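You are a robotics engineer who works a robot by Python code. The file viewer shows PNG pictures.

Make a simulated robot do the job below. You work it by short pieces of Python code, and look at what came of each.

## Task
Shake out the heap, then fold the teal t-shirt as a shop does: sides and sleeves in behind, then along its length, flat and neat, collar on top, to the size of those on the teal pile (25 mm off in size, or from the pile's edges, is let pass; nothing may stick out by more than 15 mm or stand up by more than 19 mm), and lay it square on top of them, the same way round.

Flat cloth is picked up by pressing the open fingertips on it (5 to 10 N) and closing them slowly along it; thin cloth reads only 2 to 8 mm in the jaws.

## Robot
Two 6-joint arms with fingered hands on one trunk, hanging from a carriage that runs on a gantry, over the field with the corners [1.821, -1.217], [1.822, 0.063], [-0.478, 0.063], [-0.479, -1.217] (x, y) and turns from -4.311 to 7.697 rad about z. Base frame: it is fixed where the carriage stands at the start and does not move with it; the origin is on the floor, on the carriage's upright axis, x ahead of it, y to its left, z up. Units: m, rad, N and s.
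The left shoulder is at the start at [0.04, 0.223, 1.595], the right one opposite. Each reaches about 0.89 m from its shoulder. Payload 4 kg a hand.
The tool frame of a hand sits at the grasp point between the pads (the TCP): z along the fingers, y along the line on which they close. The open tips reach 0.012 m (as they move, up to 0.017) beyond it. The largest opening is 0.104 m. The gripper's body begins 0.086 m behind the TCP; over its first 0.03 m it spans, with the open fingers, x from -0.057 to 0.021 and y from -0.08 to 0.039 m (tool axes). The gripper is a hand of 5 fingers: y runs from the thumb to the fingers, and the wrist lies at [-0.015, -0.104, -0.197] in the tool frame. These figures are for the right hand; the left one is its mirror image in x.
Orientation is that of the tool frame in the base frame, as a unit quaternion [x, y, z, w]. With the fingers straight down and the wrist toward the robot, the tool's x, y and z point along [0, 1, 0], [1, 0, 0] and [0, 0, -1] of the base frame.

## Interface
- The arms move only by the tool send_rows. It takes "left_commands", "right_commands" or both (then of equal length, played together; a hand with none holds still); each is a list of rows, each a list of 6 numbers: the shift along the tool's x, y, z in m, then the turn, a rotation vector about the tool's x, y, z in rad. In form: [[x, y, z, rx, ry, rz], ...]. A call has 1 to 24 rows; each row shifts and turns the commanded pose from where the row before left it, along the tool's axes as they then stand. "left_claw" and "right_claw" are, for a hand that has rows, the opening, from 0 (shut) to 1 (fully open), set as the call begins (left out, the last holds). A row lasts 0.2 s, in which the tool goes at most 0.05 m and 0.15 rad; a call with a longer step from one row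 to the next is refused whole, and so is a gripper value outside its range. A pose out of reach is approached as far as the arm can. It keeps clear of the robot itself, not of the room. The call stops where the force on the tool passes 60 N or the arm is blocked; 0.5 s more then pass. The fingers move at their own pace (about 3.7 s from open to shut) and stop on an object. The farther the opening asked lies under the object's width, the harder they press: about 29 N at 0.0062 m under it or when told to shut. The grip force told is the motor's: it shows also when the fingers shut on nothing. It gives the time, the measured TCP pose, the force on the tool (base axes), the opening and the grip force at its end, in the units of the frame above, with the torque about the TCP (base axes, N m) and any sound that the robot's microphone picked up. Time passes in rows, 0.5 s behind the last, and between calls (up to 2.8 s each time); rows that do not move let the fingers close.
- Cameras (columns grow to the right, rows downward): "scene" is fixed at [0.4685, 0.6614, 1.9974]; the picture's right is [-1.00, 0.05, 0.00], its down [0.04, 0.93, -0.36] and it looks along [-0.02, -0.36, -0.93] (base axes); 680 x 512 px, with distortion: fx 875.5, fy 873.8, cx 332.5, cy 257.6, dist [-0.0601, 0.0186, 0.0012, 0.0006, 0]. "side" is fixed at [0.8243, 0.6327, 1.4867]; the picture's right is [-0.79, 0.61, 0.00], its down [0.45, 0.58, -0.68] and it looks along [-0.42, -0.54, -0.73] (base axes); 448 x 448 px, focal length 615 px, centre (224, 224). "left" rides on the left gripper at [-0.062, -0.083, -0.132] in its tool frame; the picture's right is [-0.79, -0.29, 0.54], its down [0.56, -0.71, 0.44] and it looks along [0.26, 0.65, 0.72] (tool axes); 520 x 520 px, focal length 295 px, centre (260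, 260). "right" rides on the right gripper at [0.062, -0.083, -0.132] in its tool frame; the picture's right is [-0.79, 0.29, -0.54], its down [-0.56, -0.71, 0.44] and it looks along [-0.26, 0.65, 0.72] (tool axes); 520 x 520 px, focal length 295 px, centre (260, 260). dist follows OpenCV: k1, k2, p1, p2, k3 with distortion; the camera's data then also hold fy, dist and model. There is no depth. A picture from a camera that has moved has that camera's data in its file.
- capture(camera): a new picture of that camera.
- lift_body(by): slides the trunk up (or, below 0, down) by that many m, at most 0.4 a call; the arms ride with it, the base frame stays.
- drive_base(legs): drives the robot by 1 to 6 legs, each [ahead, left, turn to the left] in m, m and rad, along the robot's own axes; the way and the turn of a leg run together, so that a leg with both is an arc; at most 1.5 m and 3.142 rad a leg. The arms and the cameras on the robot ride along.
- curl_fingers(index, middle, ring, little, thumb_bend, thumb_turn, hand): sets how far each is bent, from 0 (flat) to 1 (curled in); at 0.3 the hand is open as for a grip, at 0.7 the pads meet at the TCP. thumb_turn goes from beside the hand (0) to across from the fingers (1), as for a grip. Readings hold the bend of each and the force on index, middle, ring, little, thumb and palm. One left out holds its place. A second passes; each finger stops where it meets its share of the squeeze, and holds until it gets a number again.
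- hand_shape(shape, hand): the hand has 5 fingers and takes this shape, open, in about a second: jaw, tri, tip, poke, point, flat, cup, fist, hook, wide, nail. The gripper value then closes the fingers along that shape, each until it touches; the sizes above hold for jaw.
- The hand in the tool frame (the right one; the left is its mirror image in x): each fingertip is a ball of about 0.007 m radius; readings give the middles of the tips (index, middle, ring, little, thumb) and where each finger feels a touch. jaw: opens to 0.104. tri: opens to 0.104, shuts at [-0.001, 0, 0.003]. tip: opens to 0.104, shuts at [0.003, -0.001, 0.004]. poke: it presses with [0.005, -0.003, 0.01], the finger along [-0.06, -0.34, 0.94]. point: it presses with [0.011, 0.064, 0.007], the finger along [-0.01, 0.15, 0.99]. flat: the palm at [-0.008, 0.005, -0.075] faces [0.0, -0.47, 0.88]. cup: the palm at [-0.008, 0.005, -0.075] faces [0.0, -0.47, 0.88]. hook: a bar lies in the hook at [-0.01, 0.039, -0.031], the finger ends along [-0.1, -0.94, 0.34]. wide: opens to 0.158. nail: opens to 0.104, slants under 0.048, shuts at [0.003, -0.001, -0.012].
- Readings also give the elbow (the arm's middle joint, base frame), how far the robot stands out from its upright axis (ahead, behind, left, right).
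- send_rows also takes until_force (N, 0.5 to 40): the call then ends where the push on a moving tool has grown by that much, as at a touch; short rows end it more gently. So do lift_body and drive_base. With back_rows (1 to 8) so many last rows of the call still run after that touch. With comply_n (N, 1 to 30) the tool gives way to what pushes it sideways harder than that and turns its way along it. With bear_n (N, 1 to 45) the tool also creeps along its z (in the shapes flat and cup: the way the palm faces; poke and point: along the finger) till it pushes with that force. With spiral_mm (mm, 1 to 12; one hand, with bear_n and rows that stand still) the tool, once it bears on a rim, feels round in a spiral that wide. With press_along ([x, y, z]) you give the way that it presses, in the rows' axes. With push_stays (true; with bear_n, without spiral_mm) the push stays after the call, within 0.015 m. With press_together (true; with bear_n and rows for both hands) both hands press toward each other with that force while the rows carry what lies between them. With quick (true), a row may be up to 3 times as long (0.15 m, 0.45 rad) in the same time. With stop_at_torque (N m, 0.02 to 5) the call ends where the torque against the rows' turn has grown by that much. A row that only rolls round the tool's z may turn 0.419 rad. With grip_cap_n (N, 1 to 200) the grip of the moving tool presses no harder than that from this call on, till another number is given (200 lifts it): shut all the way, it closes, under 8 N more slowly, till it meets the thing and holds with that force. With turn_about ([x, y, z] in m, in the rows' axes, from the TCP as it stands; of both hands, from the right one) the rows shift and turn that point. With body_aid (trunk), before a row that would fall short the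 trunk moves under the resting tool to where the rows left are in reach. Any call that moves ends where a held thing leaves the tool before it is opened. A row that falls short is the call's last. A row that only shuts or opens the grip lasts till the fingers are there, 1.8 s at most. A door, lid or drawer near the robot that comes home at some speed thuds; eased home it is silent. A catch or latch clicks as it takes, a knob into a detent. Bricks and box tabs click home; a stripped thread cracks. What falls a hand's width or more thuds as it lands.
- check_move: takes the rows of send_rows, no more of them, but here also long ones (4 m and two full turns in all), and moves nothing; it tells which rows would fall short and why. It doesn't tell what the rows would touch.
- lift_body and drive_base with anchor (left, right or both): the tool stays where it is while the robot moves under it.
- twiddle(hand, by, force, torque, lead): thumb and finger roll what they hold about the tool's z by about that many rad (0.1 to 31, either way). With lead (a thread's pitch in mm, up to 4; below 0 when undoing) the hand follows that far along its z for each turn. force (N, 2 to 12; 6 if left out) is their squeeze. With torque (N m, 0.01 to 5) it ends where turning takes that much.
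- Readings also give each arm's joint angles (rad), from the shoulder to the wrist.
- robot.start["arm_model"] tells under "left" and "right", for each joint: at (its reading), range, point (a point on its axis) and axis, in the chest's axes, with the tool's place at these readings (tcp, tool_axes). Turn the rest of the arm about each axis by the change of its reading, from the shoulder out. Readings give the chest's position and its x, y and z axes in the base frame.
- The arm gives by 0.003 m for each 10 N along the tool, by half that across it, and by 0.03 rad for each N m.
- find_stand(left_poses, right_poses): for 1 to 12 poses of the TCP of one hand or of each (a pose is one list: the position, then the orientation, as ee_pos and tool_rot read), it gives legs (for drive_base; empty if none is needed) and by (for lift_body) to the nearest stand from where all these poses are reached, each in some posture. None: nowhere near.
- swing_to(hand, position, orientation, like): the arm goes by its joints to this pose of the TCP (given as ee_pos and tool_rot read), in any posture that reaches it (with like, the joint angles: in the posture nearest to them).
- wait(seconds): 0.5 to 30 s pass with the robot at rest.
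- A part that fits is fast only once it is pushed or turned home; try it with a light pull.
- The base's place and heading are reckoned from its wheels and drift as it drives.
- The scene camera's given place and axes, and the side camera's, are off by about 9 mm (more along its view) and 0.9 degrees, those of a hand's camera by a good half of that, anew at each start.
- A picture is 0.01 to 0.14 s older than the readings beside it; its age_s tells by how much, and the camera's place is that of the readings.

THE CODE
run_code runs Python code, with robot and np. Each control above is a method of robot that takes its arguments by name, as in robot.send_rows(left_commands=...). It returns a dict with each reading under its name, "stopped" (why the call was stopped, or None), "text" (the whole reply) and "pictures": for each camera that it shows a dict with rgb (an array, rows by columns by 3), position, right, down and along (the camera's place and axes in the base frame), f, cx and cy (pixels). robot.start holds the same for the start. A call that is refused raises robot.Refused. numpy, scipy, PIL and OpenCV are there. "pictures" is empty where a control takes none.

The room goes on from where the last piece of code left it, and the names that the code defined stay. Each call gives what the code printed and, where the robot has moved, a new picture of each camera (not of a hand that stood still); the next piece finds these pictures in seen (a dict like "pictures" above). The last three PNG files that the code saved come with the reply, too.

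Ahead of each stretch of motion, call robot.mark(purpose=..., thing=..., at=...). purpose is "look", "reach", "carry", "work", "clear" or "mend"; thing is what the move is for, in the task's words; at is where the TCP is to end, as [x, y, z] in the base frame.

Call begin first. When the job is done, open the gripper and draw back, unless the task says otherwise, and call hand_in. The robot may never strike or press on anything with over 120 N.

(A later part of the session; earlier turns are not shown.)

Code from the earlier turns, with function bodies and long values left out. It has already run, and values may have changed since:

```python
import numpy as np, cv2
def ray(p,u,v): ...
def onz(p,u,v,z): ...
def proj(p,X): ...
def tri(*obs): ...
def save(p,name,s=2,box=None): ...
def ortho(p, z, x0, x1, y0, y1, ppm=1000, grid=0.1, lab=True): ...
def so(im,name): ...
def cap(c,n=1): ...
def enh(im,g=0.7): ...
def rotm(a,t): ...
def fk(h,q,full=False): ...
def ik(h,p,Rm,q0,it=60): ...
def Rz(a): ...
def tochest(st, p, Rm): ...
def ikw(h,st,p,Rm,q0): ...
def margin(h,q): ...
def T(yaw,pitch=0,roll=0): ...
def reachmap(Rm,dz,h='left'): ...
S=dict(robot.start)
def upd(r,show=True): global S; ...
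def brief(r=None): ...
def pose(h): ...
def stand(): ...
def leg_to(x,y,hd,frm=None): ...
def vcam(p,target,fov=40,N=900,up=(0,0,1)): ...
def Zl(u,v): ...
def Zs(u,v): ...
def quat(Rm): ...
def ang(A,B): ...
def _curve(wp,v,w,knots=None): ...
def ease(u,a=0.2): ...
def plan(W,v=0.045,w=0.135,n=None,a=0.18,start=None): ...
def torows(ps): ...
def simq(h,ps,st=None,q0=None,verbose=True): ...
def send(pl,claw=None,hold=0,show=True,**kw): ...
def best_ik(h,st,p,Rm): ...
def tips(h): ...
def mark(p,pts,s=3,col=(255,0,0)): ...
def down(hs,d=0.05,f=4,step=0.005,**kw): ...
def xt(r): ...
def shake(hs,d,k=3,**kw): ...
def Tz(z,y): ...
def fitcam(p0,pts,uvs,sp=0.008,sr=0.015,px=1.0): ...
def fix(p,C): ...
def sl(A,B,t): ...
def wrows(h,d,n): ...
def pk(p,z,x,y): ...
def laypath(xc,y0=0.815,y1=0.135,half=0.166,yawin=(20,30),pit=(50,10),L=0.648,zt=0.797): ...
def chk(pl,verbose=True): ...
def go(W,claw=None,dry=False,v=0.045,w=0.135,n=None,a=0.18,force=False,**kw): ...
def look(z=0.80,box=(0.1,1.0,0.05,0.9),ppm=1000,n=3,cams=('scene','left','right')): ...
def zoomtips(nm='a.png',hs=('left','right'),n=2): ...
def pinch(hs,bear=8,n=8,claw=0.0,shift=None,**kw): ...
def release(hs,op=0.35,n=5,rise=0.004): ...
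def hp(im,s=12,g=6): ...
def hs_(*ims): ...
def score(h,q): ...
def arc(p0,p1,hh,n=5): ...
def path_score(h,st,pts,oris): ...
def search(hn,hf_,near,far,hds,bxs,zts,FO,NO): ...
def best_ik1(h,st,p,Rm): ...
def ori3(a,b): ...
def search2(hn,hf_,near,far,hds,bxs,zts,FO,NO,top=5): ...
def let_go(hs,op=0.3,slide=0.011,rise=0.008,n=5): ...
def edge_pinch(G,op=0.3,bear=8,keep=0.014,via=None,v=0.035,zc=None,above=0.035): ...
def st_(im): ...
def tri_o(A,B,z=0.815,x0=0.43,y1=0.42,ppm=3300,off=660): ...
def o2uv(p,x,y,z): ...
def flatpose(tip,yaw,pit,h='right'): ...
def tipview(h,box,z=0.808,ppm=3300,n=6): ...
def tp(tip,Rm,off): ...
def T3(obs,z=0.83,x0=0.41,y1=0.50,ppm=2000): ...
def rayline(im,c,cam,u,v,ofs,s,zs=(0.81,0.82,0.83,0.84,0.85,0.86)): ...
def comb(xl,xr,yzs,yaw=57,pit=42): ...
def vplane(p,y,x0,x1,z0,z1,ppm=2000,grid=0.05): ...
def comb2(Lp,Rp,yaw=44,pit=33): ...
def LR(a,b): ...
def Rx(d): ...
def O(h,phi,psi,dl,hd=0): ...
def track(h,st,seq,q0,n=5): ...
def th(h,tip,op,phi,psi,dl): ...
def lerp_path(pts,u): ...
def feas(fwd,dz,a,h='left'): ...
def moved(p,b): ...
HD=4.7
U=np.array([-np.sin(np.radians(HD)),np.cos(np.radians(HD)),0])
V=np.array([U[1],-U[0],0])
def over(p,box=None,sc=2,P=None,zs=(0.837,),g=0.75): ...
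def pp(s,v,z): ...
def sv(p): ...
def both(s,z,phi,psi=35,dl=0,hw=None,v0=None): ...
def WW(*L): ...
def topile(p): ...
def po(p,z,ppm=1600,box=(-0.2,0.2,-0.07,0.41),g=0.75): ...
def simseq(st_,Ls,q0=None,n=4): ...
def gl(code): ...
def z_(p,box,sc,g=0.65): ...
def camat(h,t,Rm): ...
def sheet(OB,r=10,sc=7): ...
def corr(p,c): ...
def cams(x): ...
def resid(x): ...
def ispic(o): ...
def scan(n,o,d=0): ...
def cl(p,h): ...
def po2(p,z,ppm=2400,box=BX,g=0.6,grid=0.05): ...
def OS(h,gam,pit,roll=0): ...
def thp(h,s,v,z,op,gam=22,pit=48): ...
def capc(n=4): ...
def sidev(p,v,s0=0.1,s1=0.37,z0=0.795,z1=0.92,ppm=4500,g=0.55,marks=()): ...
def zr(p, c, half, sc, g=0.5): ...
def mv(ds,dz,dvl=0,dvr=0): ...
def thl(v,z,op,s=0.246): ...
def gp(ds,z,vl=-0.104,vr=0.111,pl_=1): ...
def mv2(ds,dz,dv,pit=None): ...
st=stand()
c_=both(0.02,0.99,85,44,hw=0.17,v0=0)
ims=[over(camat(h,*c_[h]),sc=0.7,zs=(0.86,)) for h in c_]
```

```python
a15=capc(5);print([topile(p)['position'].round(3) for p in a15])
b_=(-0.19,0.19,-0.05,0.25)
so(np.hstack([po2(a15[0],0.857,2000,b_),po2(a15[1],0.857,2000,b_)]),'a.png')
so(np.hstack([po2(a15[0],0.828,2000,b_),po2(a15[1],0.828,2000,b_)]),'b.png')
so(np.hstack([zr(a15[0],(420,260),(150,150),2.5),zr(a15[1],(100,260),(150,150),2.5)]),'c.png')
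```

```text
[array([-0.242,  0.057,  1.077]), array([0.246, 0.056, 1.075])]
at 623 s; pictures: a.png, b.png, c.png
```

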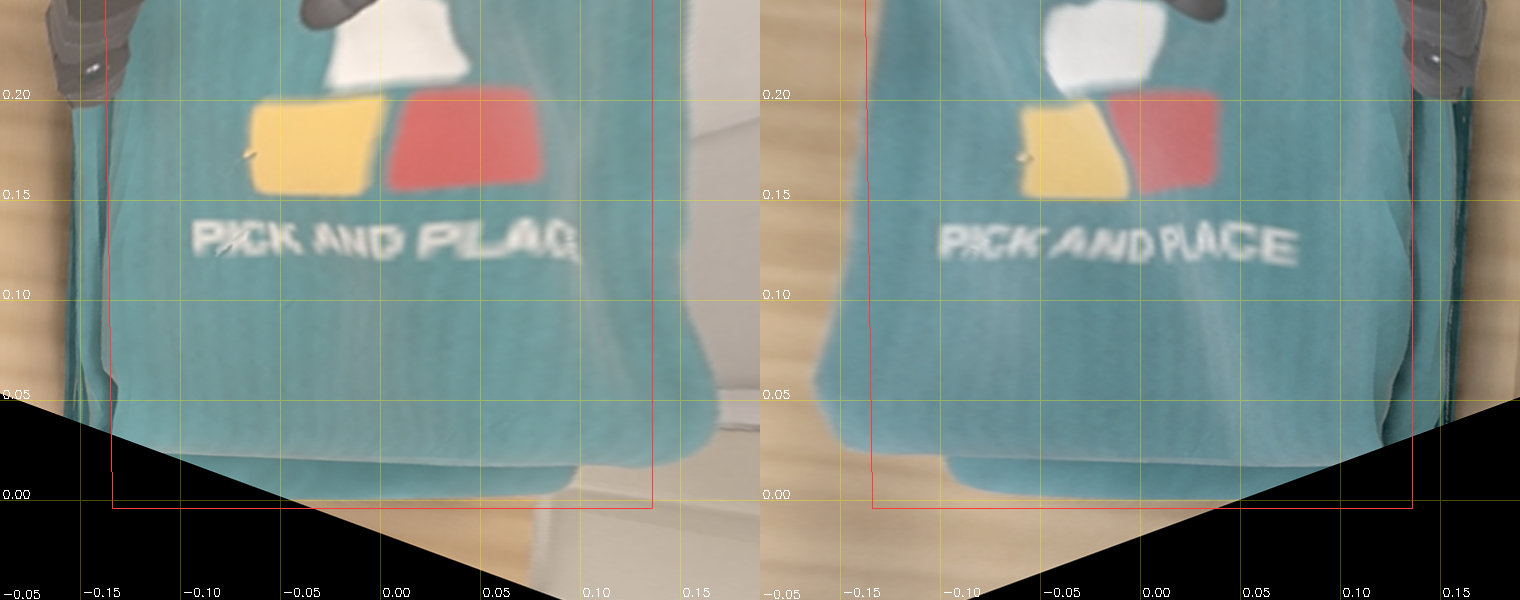

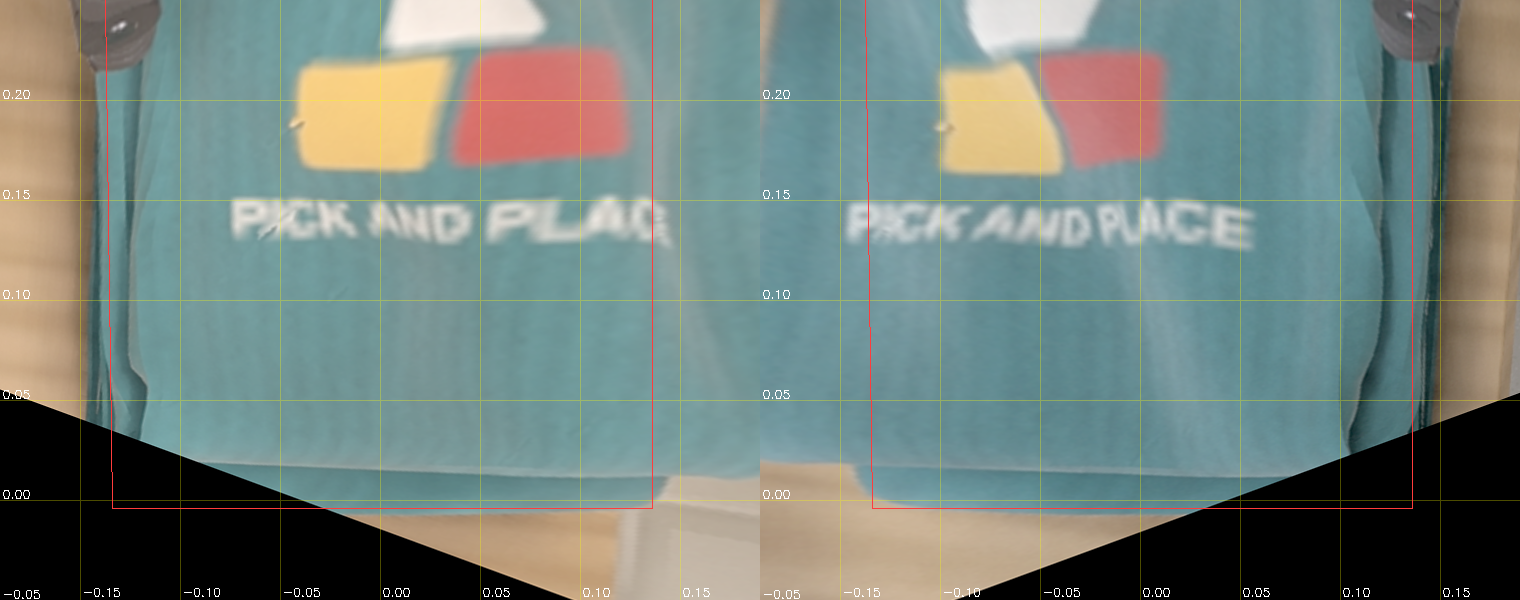

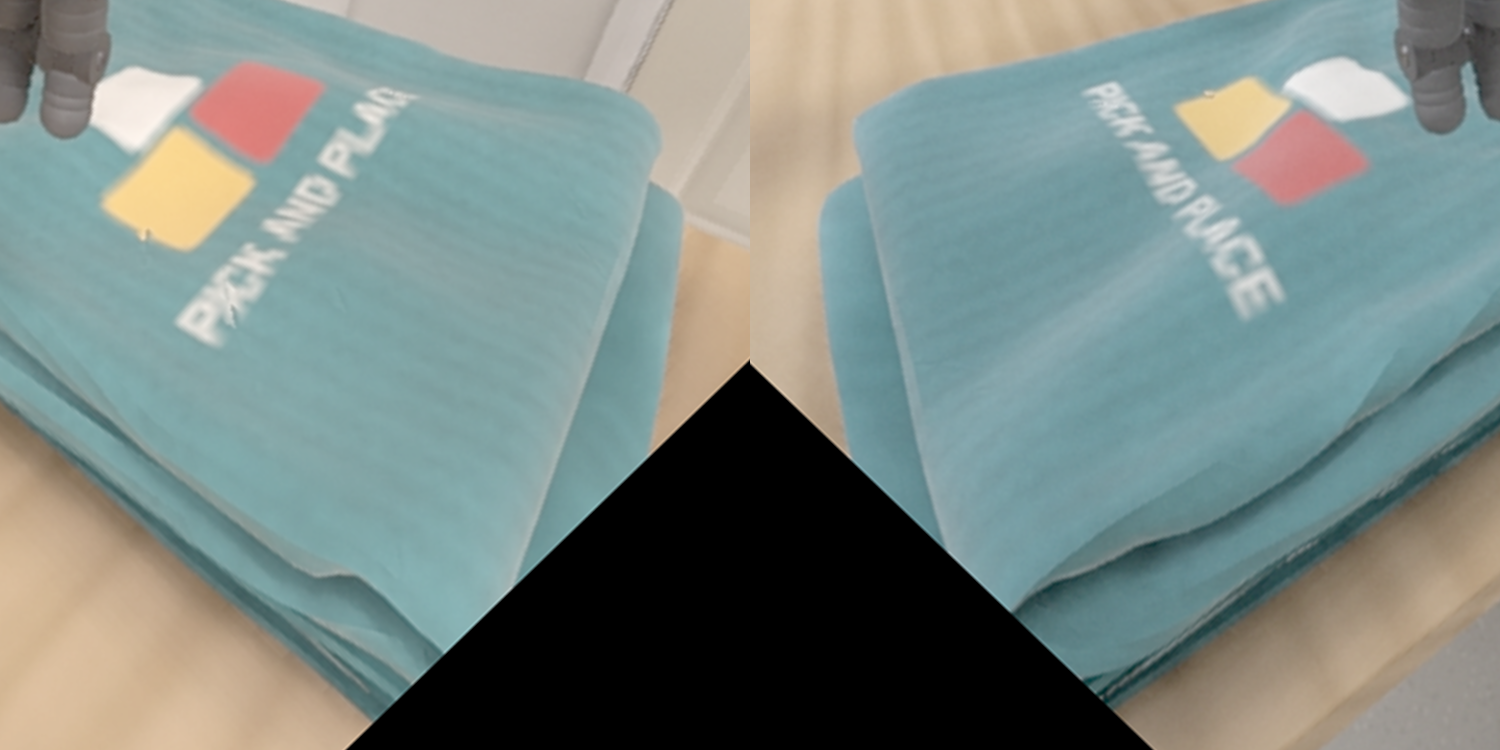

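```python
AF=(42,48,2);OPF=0.42
def ft(h,s,v,z,op,a=AF):
    Rm=O(h,*a,HD);return pp(s,v,z)-Rm@np.array([0,-(0.0065+0.052*op),0.003]),Rm
SA={'left':0.023,'right':0.017};VF={'left':-0.082,'right':0.085}
W={h:[(pp(0.03,np.sign(VF[h])*0.14,0.96),O(h,58,42,10,HD)),ft(h,SA[h]-0.035,VF[h],0.865,OPF),ft(h,SA[h]-0.016,VF[h],0.848,OPF)] for h in VF}
pl=go(W,dry=True,v=0.03,w=0.12)
for h in pl:
    print(h,[ (sv(p+Rm@np.array([0.015 if h=='left' else -0.015,-0.104,-0.197]))).round(2).tolist() for p,Rm in pl[h][::2]])
    print(h,[ sv(p).round(3).tolist() for p,Rm in pl[h][::2]])
```

```text
left rows 19 err 0.0001 margin 0.31 maxdq 0.29 q_end [-0.22 -0.01  0.    1.89  1.45 -0.59 -0.96]
right rows 19 err 0.0001 margin 0.32 maxdq 0.30 q_end [-0.24  0.02  0.    1.91  1.48 -0.58 -0.96]
left [[0.12, -0.3, 1.13], [0.11, -0.3, 1.13], [0.07, -0.32, 1.11], [0.03, -0.33, 1.09], [-0.01, -0.33, 1.07], [-0.05, -0.32, 1.06], [-0.09, -0.31, 1.04], [-0.13, -0.28, 0.99], [-0.16, -0.23, 0.92], [-0.15, -0.23, 0.89]]
left [[0.154, -0.157, 0.961], [0.144, -0.158, 0.961], [0.119, -0.159, 0.961], [0.092, -0.157, 0.961], [0.069, -0.154, 0.961], [0.049, -0.149, 0.961], [0.033, -0.142, 0.96], [0.017, -0.117, 0.94], [0.006, -0.084, 0.894], [0.021, -0.083, 0.873]]
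right [[0.12, 0.3, 1.13], [0.11, 0.3, 1.13], [0.07, 0.31, 1.11], [0.03, 0.32, 1.09], [-0.01, 0.32, 1.07], [-0.05, 0.32, 1.06], [-0.09, 0.31, 1.04], [-0.13, 0.28, 0.99], [-0.17, 0.24, 0.92], [-0.15, 0.23, 0.89]]
right [[0.156, 0.16, 0.962], [0.148, 0.159, 0.962], [0.125, 0.157, 0.962], [0.1, 0.154, 0.962], [0.076, 0.15, 0.961], [0.054, 0.146, 0.961], [0.034, 0.141, 0.96], [0.013, 0.12, 0.94], [0.0, 0.088, 0.894], [0.015, 0.086, 0.873]]
at 623 s; pictures: scene, side
```

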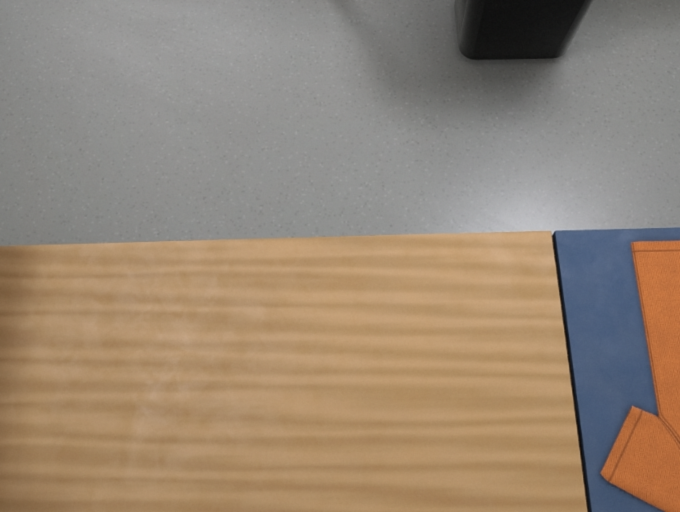

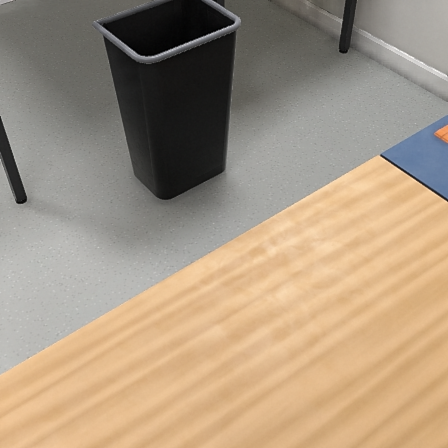

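```python
for h in VF: upd(robot.hand_shape(shape='tri',hand=h),False)
r=go(W,claw={'left':OPF,'right':OPF},v=0.03,w=0.12)
for h in VF:print(h,np.array([sv(t) for t in tips(h)]).round(3).tolist(),S[h+'_finger forces'])
a16=capc(4);print([topile(p)['position'].round(3) for p in a16])
def frontv(p,s,v0=-0.17,v1=0.17,z0=0.795,z1=0.91,ppm=4000,g=0.55):
    q=topile(p);q['rgb']=p['rgb'];Wd=int((v1-v0)*ppm);H=int((z1-z0)*ppm)
    Vg,Z=np.meshgrid(v0+(np.arange(Wd)+.5)/ppm,z1-(np.arange(H)+.5)/ppm);Pn=np.stack([Vg.ravel(),np.full(Vg.size,s),Z.ravel()],1)
    uv=proj(q,Pn);uv[(Pn-q['position'])@q['along']<0.02]=-1e4;uv=np.clip(uv,-1e4,1e4)
    im=cv2.remap(enh(p['rgb'],g),uv[:,0].reshape(H,Wd).astype(np.float32),uv[:,1].reshape(H,Wd).astype(np.float32),cv2.INTER_CUBIC).copy()
    for v in np.arange(np.ceil(v0/0.05-1e-6)*0.05,v1,0.05):
        u=int((v-v0)*ppm)
        for zz in np.arange(0.80,z1,0.01):cv2.circle(im,(u,int((z1-zz)*ppm)),2,(255,255,0),-1)
        cv2.putText(im,'%.2f'%v,(u+2,H-4),0,0.45,(255,255,255),1)
    for zz in np.arange(0.80,z1,0.01):cv2.putText(im,'%.2f'%zz,(4,int((z1-zz)*ppm)+4),0,0.45,(255,255,255),1)
    return im
so(np.vstack([frontv(a16[0],0.028),frontv(a16[1],0.028)]),'a.png')
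```

```text
left rows 19 err 0.0001 margin 0.31 maxdq 0.29 q_end [-0.22 -0.01  0.    1.89  1.45 -0.59 -0.96]
right rows 19 err 0.0001 margin 0.32 maxdq 0.30 q_end [-0.24  0.02  0.    1.91  1.48 -0.58 -0.96]
  >> ["left joints allow a turn about the tool's z of: [2.618, -0.349]", "right joints allow a turn about the tool's z of: [0.349, -2.618]"]
t 630.1 stopped None base [1.2261, -0.1133, 1.653] chest z 1.2953
  left [1.102, 0.3568, 0.87] F [0.2, 0.4, 0.9] w 0.043 ff 0.1 q [-0.223, -0.012, 0.0, 1.892, 1.443, -0.588, -0.956]
  right [1.2725, 0.3649, 0.87] F [1.4, -1.0, -2.3] w 0.0434 ff 0.1 q [-0.243, 0.016, 0.0, 1.906, 1.473, -0.578, -0.962]
left [[0.043, -0.075, 0.892], [0.052, -0.088, 0.885], [0.003, -0.14, 0.883], [0.006, -0.157, 0.876], [0.006, -0.082, 0.848]] [0.1, 0.0, 0.0, 0.1, 0.9, 0.0]
right [[0.037, 0.077, 0.892], [0.046, 0.091, 0.884], [-0.002, 0.143, 0.882], [0.0, 0.16, 0.876], [-0.0, 0.085, 0.847]] [0.0, 0.1, 0.1, 0.0, 0.2, 0.0]
[array([-0.131, -0.137,  0.906]), array([ 0.131, -0.145,  0.906])]
at 630 s; pictures: scene, right, left, side, a.png
```

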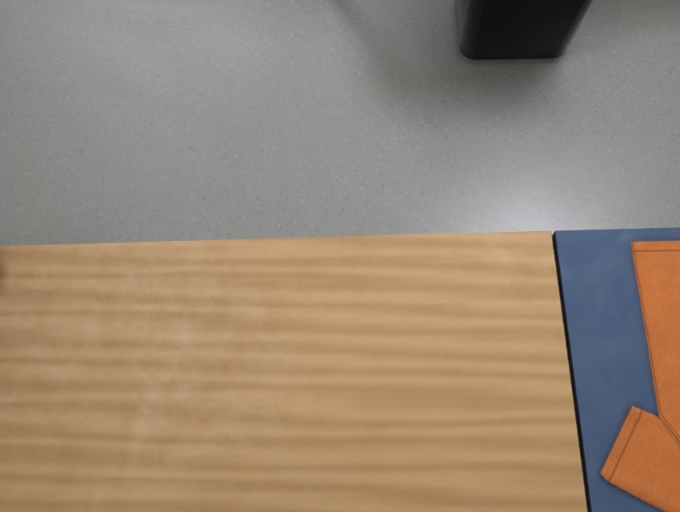

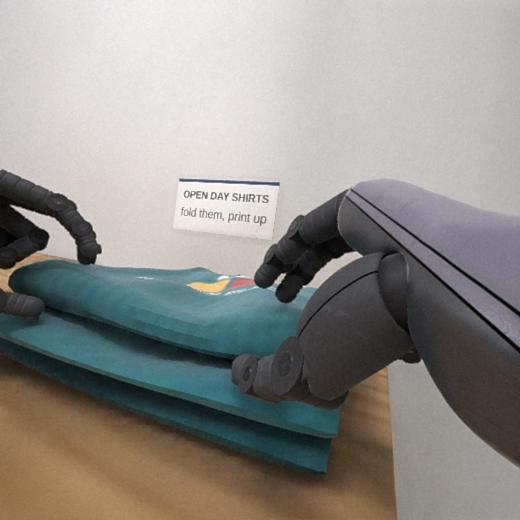

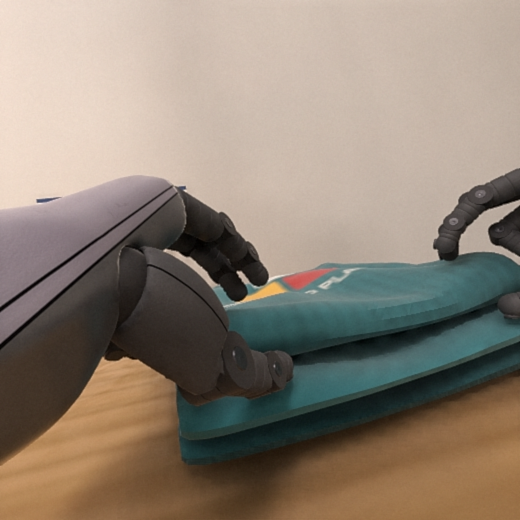

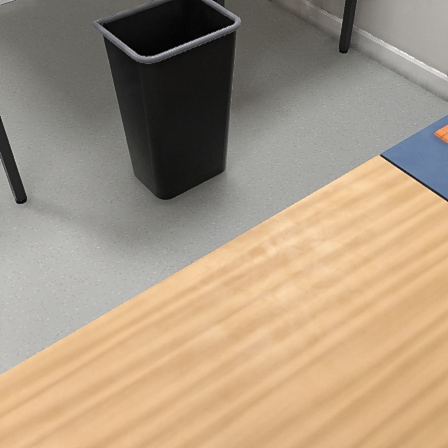

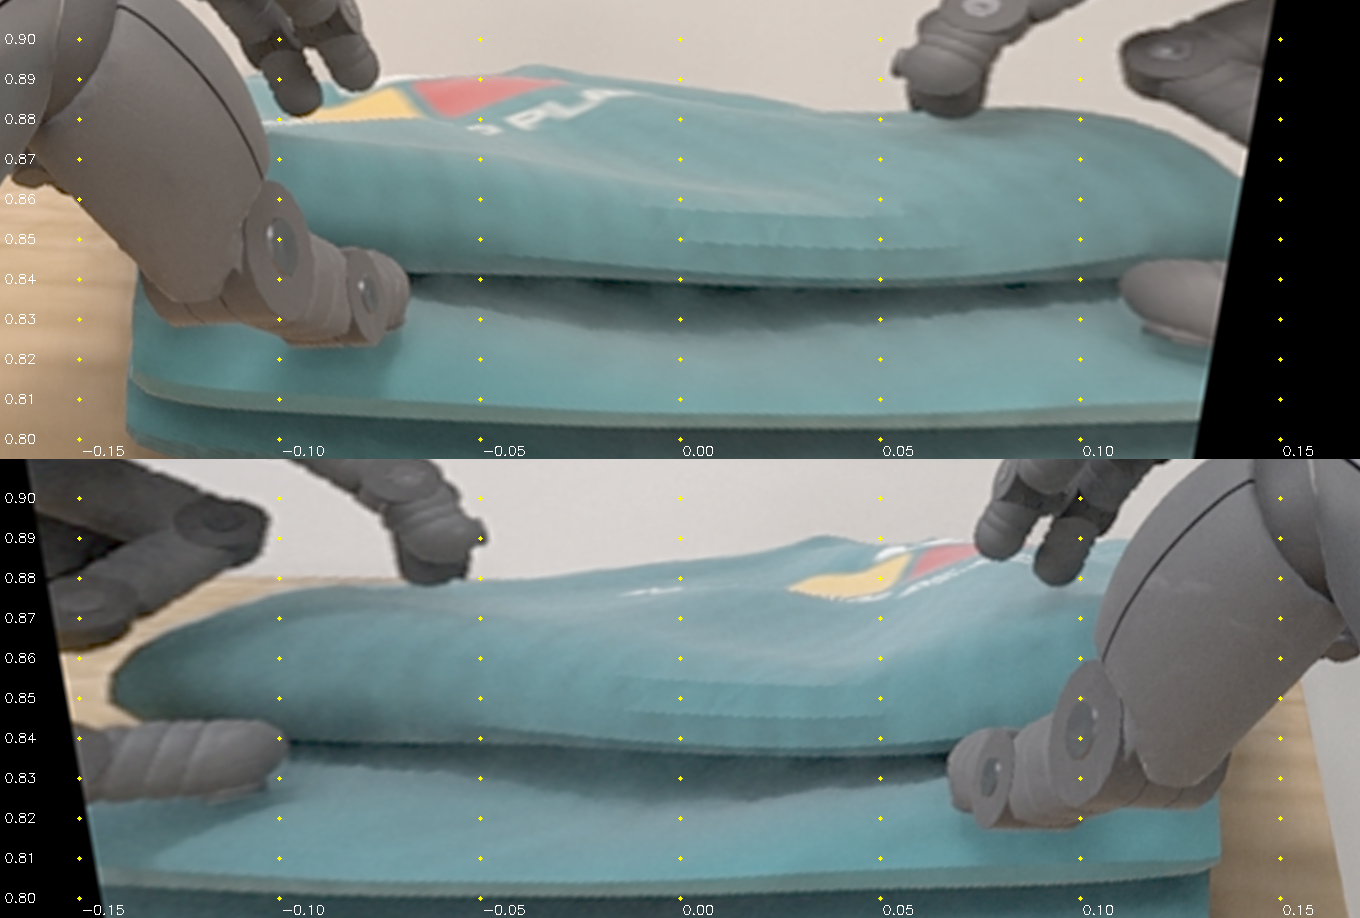

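```python
W={h:[ft(h,SA[h]+0.0,VF[h],0.8465,OPF)] for h in VF}
go(W,v=0.007,show=False)
pl={}
for h in VF:
    ps=[pose(h)]
    for i in range(1,7):
        u=i/6;ps.append(ft(h,SA[h]+0.008*u,VF[h],0.8465+0.001*u,OPF+(0.11-OPF)*u))
    pl[h]=ps
r=send(pl,claw={'left':0.0,'right':0.0},hold=5)
for h in VF:
    f=np.array(S[h+'_fingertips']);print(h,np.array([sv(t) for t in tips(h)]).round(3).tolist(),S[h+'_finger forces'],'gap',(f[:2,1]-f[4,1]).round(4))
a17=capc(4)
so(np.vstack([frontv(a17[0],0.028),frontv(a17[1],0.028)]),'a.png')
```

```text
left rows 3 err 0.0001 margin 0.39 maxdq 0.02 q_end [-0.18 -0.01  0.    1.85  1.45 -0.59 -0.96]
right rows 3 err 0.0001 margin 0.42 maxdq 0.02 q_end [-0.19  0.01  0.    1.86  1.47 -0.58 -0.96]
  >> ["left joints allow a turn about the tool's z of: [2.618, -0.349]", "right joints allow a turn about the tool's z of: [0.349, -2.618]"]
t 633.8 stopped None base [1.2261, -0.1132, 1.653] chest z 1.2953
  left [1.1014, 0.3707, 0.8597] F [-0.4, 1.4, 5.0] w 0.0 ff 28.7 q [-0.18, -0.003, 0.0, 1.819, 1.499, -0.583, -1.014]
  right [1.2711, 0.3783, 0.859] F [1.5, -1.6, 0.3] w 0.0 ff 29.2 q [-0.197, 0.028, 0.0, 1.831, 1.546, -0.572, -1.035]
left [[0.042, -0.076, 0.864], [0.05, -0.087, 0.855], [0.015, -0.144, 0.874], [0.018, -0.158, 0.868], [0.03, -0.081, 0.849]] [0.1, 0.0, 0.0, 0.0, 0.1, 0.0] gap [0.019  0.0181]
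right [[0.036, 0.078, 0.863], [0.044, 0.09, 0.856], [0.008, 0.149, 0.876], [0.012, 0.164, 0.869], [0.026, 0.084, 0.849]] [0.0, 0.0, 0.1, 0.0, 0.0, 0.1] gap [0.0172 0.018 ]
at 634 s; pictures: scene, right, left, side, a.png
```

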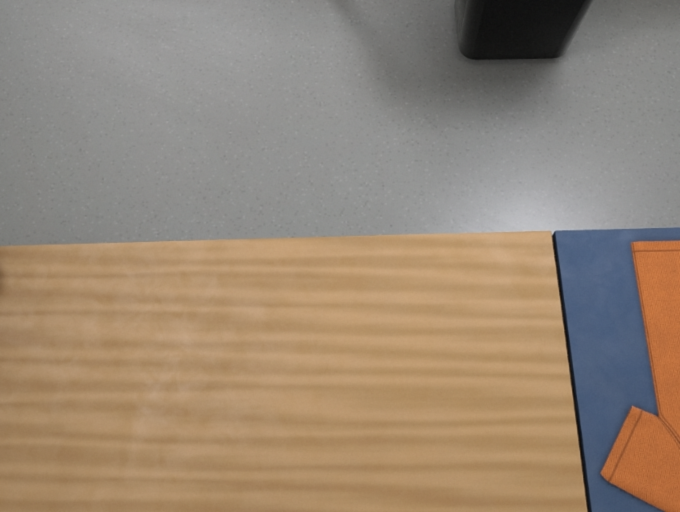

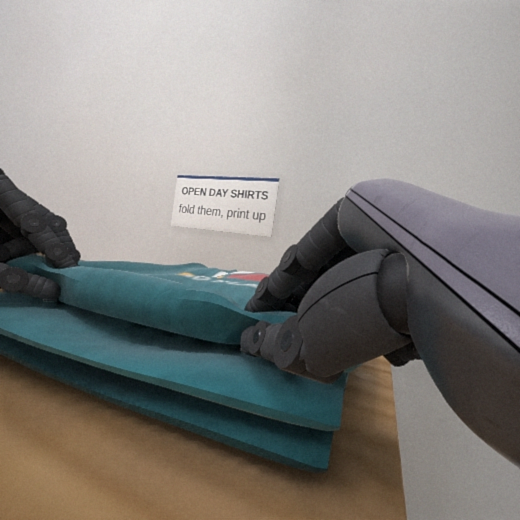

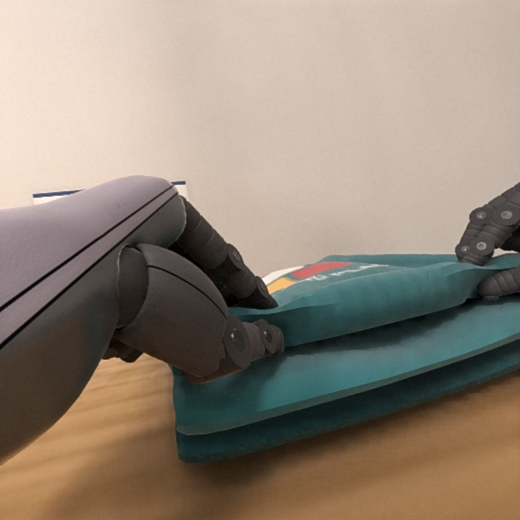

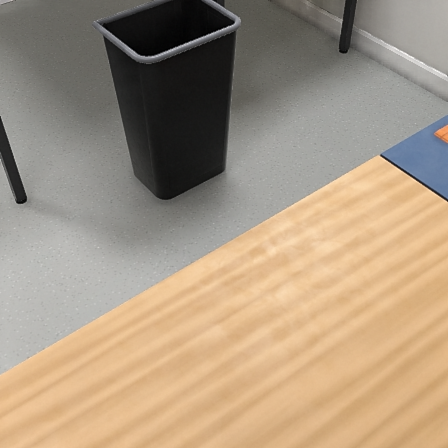

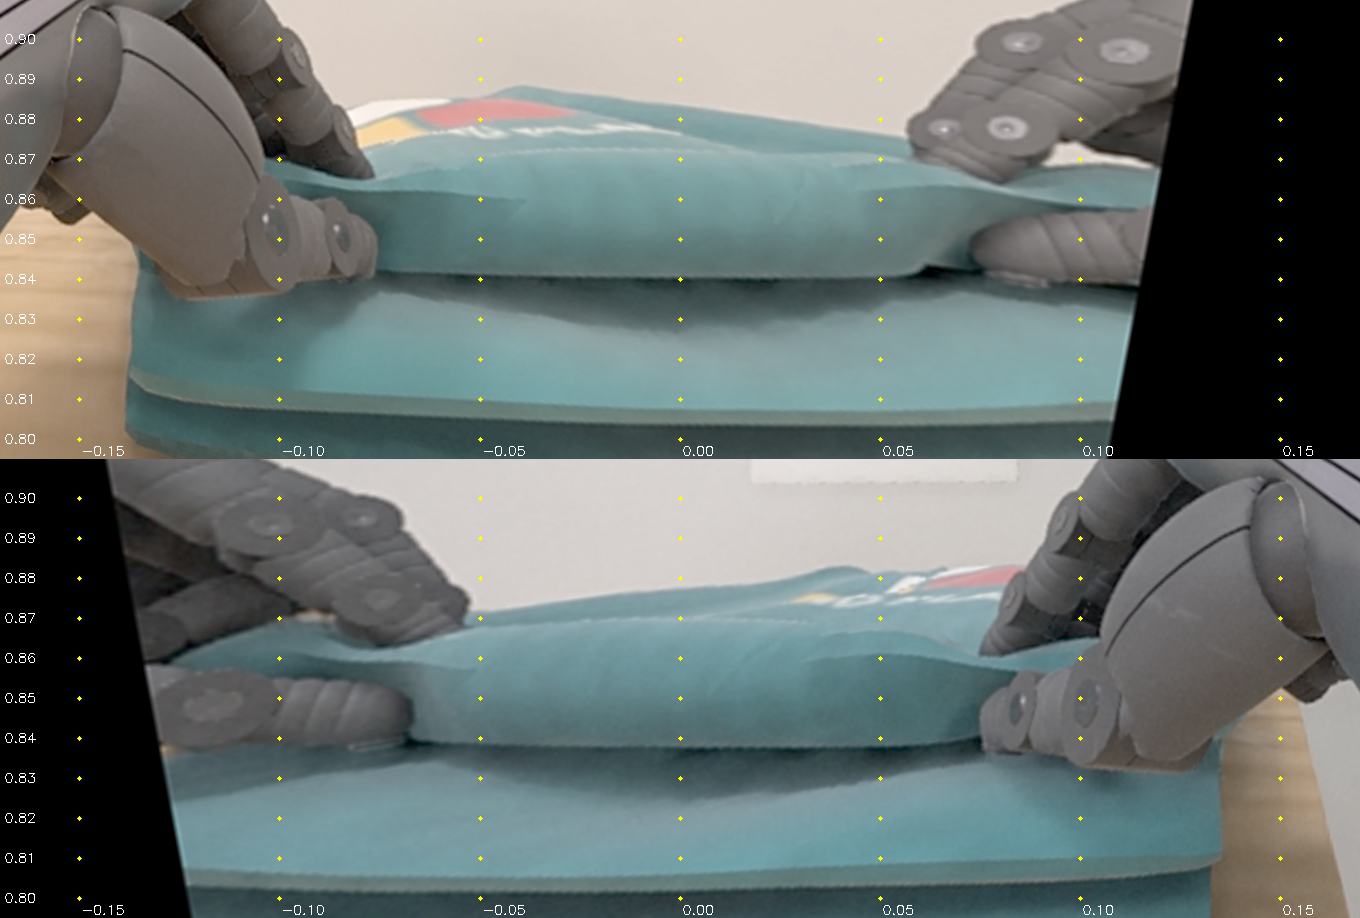

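```python
G0={h:pose(h) for h in VF};DS={'left':-0.0245,'right':-0.0185}
W={h:[(G0[h][0]+U*DS[h]*0.08+[0,0,0.006],G0[h][1]),(G0[h][0]+U*DS[h]+[0,0,0.005],G0[h][1])] for h in VF}
r=go(W,v=0.006)
for h in VF:
    f=np.array(S[h+'_fingertips']);print(h,sv(pose(h)[0]),'gap',(f[:2,1]-f[4,1]).round(4))
a18=capc(4)
so(np.vstack([frontv(a18[0],0.004),frontv(a18[1],0.004)]),'a.png')
```

```text
left rows 8 err 0.0001 margin 0.39 maxdq 0.02 q_end [-0.25 -0.    0.    1.9   1.49 -0.58 -1.  ]
right rows 8 err 0.0001 margin 0.42 maxdq 0.02 q_end [-0.25  0.03  0.    1.89  1.53 -0.57 -1.02]
  >> ["left joints allow a turn about the tool's z of: [2.618, -0.349]", "right joints allow a turn about the tool's z of: [0.349, -2.618]"]
t 635.9 stopped None base [1.2261, -0.1132, 1.653] chest z 1.2953
  left [1.1039, 0.3466, 0.8633] F [0.0, 2.6, 1.4] w 0.0 ff 25.3 q [-0.251, -0.007, 0.0, 1.894, 1.487, -0.585, -1.005]
  right [1.2732, 0.3604, 0.8638] F [1.4, -0.2, -2.3] w 0.0 ff 29.3 q [-0.253, 0.028, 0.0, 1.892, 1.532, -0.571, -1.019]
left [ 0.0145 -0.0832  0.8633] gap [0.0192 0.0194]
right [0.0143 0.0867 0.8638] gap [0.0172 0.018 ]
at 636 s; pictures: scene, right, left, side, a.png
```

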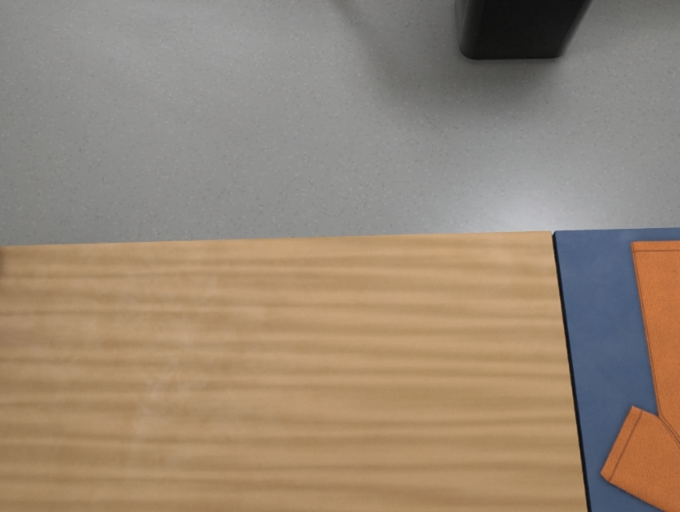

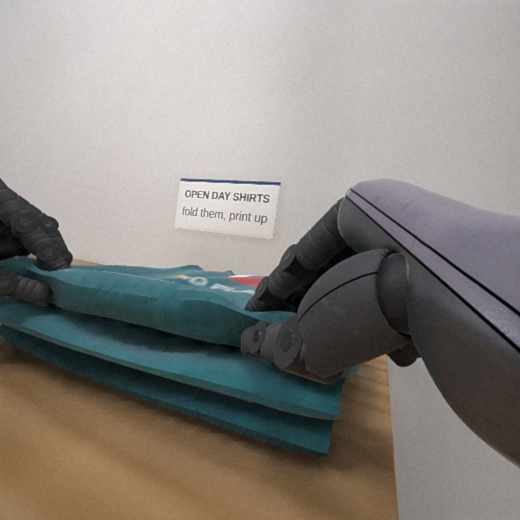

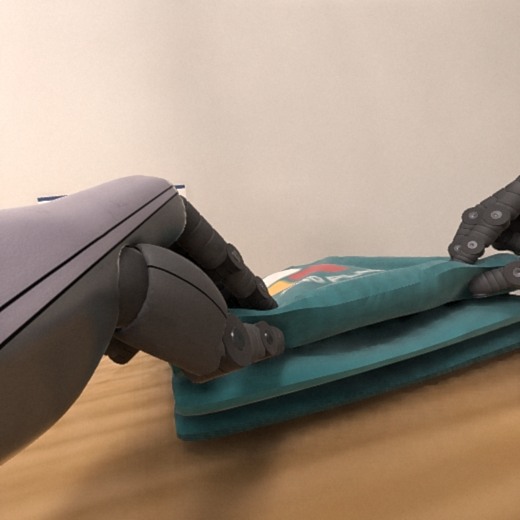

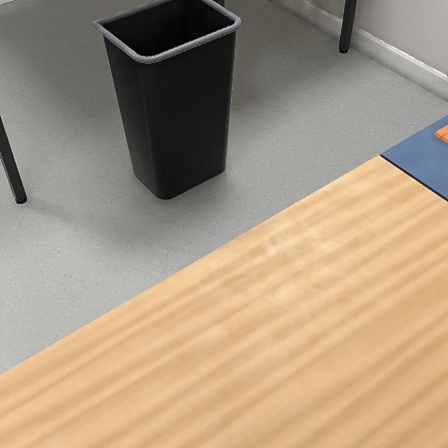

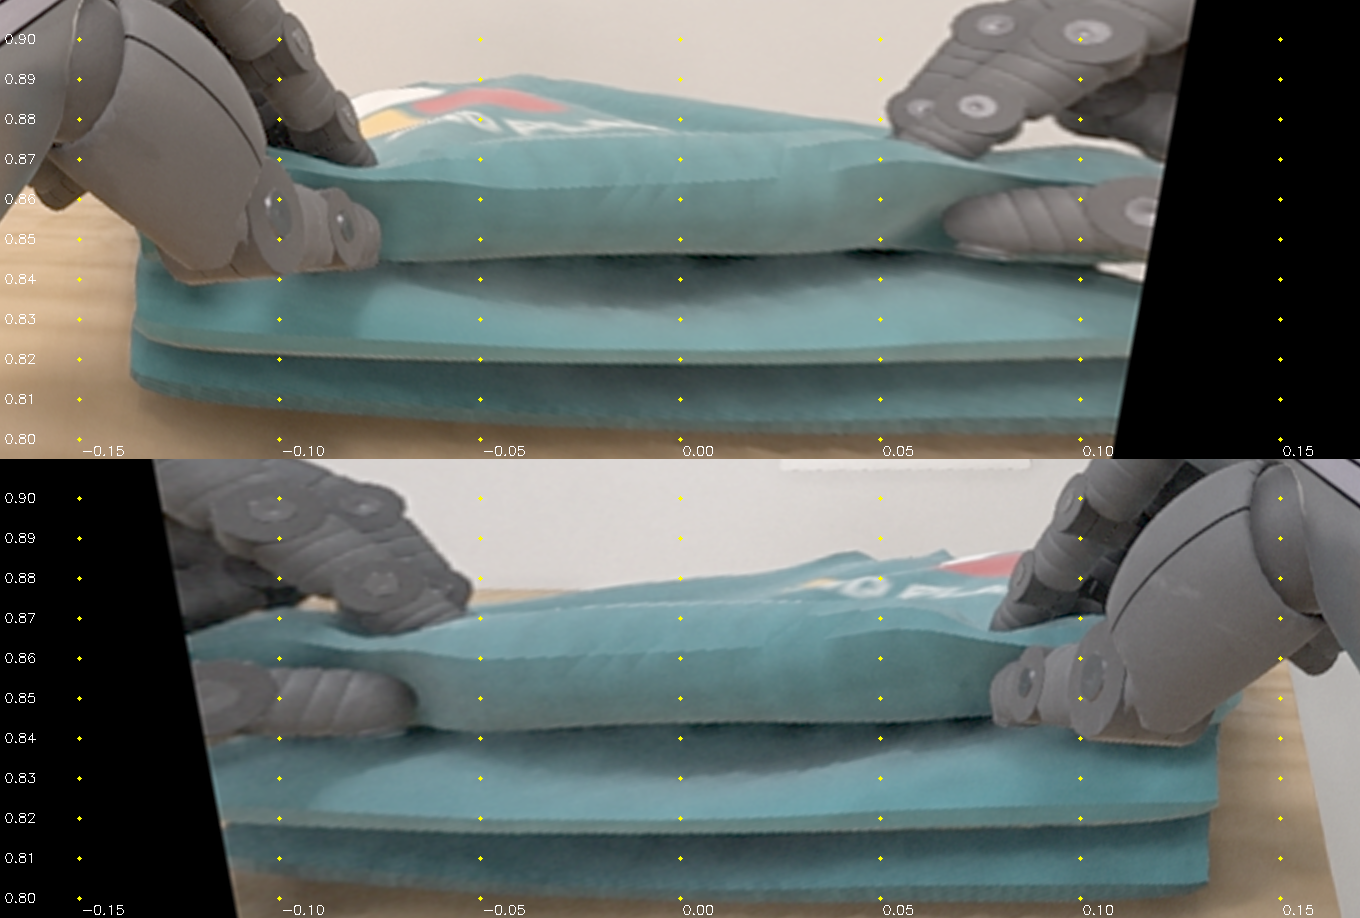

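```python
G0={h:pose(h) for h in VF}
pl={h:[G0[h]]+[(G0[h][0]-U*0.008*i/5+[0,0,0.002*i/5],G0[h][1]) for i in range(1,6)] for h in VF}
LOOK=both(0.125,1.0,118,44,hw=0.21,v0=0.0)
W={h:[(G0[h][0]-U*0.035+V*np.sign(VF[h])*0.01+[0,0,0.015],G0[h][1]),(pp(-0.015,np.sign(VF[h])*0.15,0.96),O(h,68,45,0,HD)),LOOK[h]] for h in VF}
p2=plan(W,v=0.035,w=0.13,start={h:pl[h][-1] for h in VF})
for h in VF:pl[h]+=p2[h][1:];simq(h,pl[h])
robot.mark(purpose='clear',thing='the folded teal t-shirt',at=pp(0.125,0,1.0).tolist())
if chk(pl):
    r=send({h:pl[h][:9] for h in VF},claw={'left':0.42,'right':0.42},show=False)
    r=send({h:pl[h][8:] for h in VF},claw={'left':1.0,'right':1.0})
a19=capc(5);print([topile(p)['position'].round(3) for p in a19])
so(np.hstack([po2(a19[0],0.845,2000),po2(a19[1],0.845,2000)]),'a.png')
so(np.hstack([po2(a19[0],0.865,2000),po2(a19[1],0.865,2000)]),'b.png')
so(np.hstack([z_(a19[0],(240,130,510,480),3),z_(a19[1],(10,130,280,480),3)]),'c.png')
```

```text
left rows 18 err 0.0002 margin 0.19 maxdq 0.41 q_end [ 0.6   0.24  0.    1.59  0.87 -1.79  0.72]
right rows 18 err 0.0002 margin 0.20 maxdq 0.43 q_end [ 0.6   0.25  0.    1.58  0.88 -1.79  0.72]
  >> ["left joints allow a turn about the tool's z of: [1.571, -0.349]", "right joints allow a turn about the tool's z of: [0.349, -1.571]"]
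t 641.3 stopped None base [1.2261, -0.1132, 1.653] chest z 1.2952
  left [0.968, 0.4459, 0.9986] F [-0.8, -0.1, 0.8] w 0.097 ff 0.1 q [0.6, 0.237, 0.0, 1.581, 0.871, -1.791, 0.717]
  right [1.3864, 0.4803, 0.9992] F [1.0, -0.5, -3.9] w 0.0957 ff 0.0 q [0.6, 0.25, 0.0, 1.578, 0.887, -1.789, 0.712]
[array([-0.266,  0.112,  1.162]), array([0.263, 0.113, 1.164])]
at 646 s; pictures: scene, right, left, side, a.png, b.png, c.png
```

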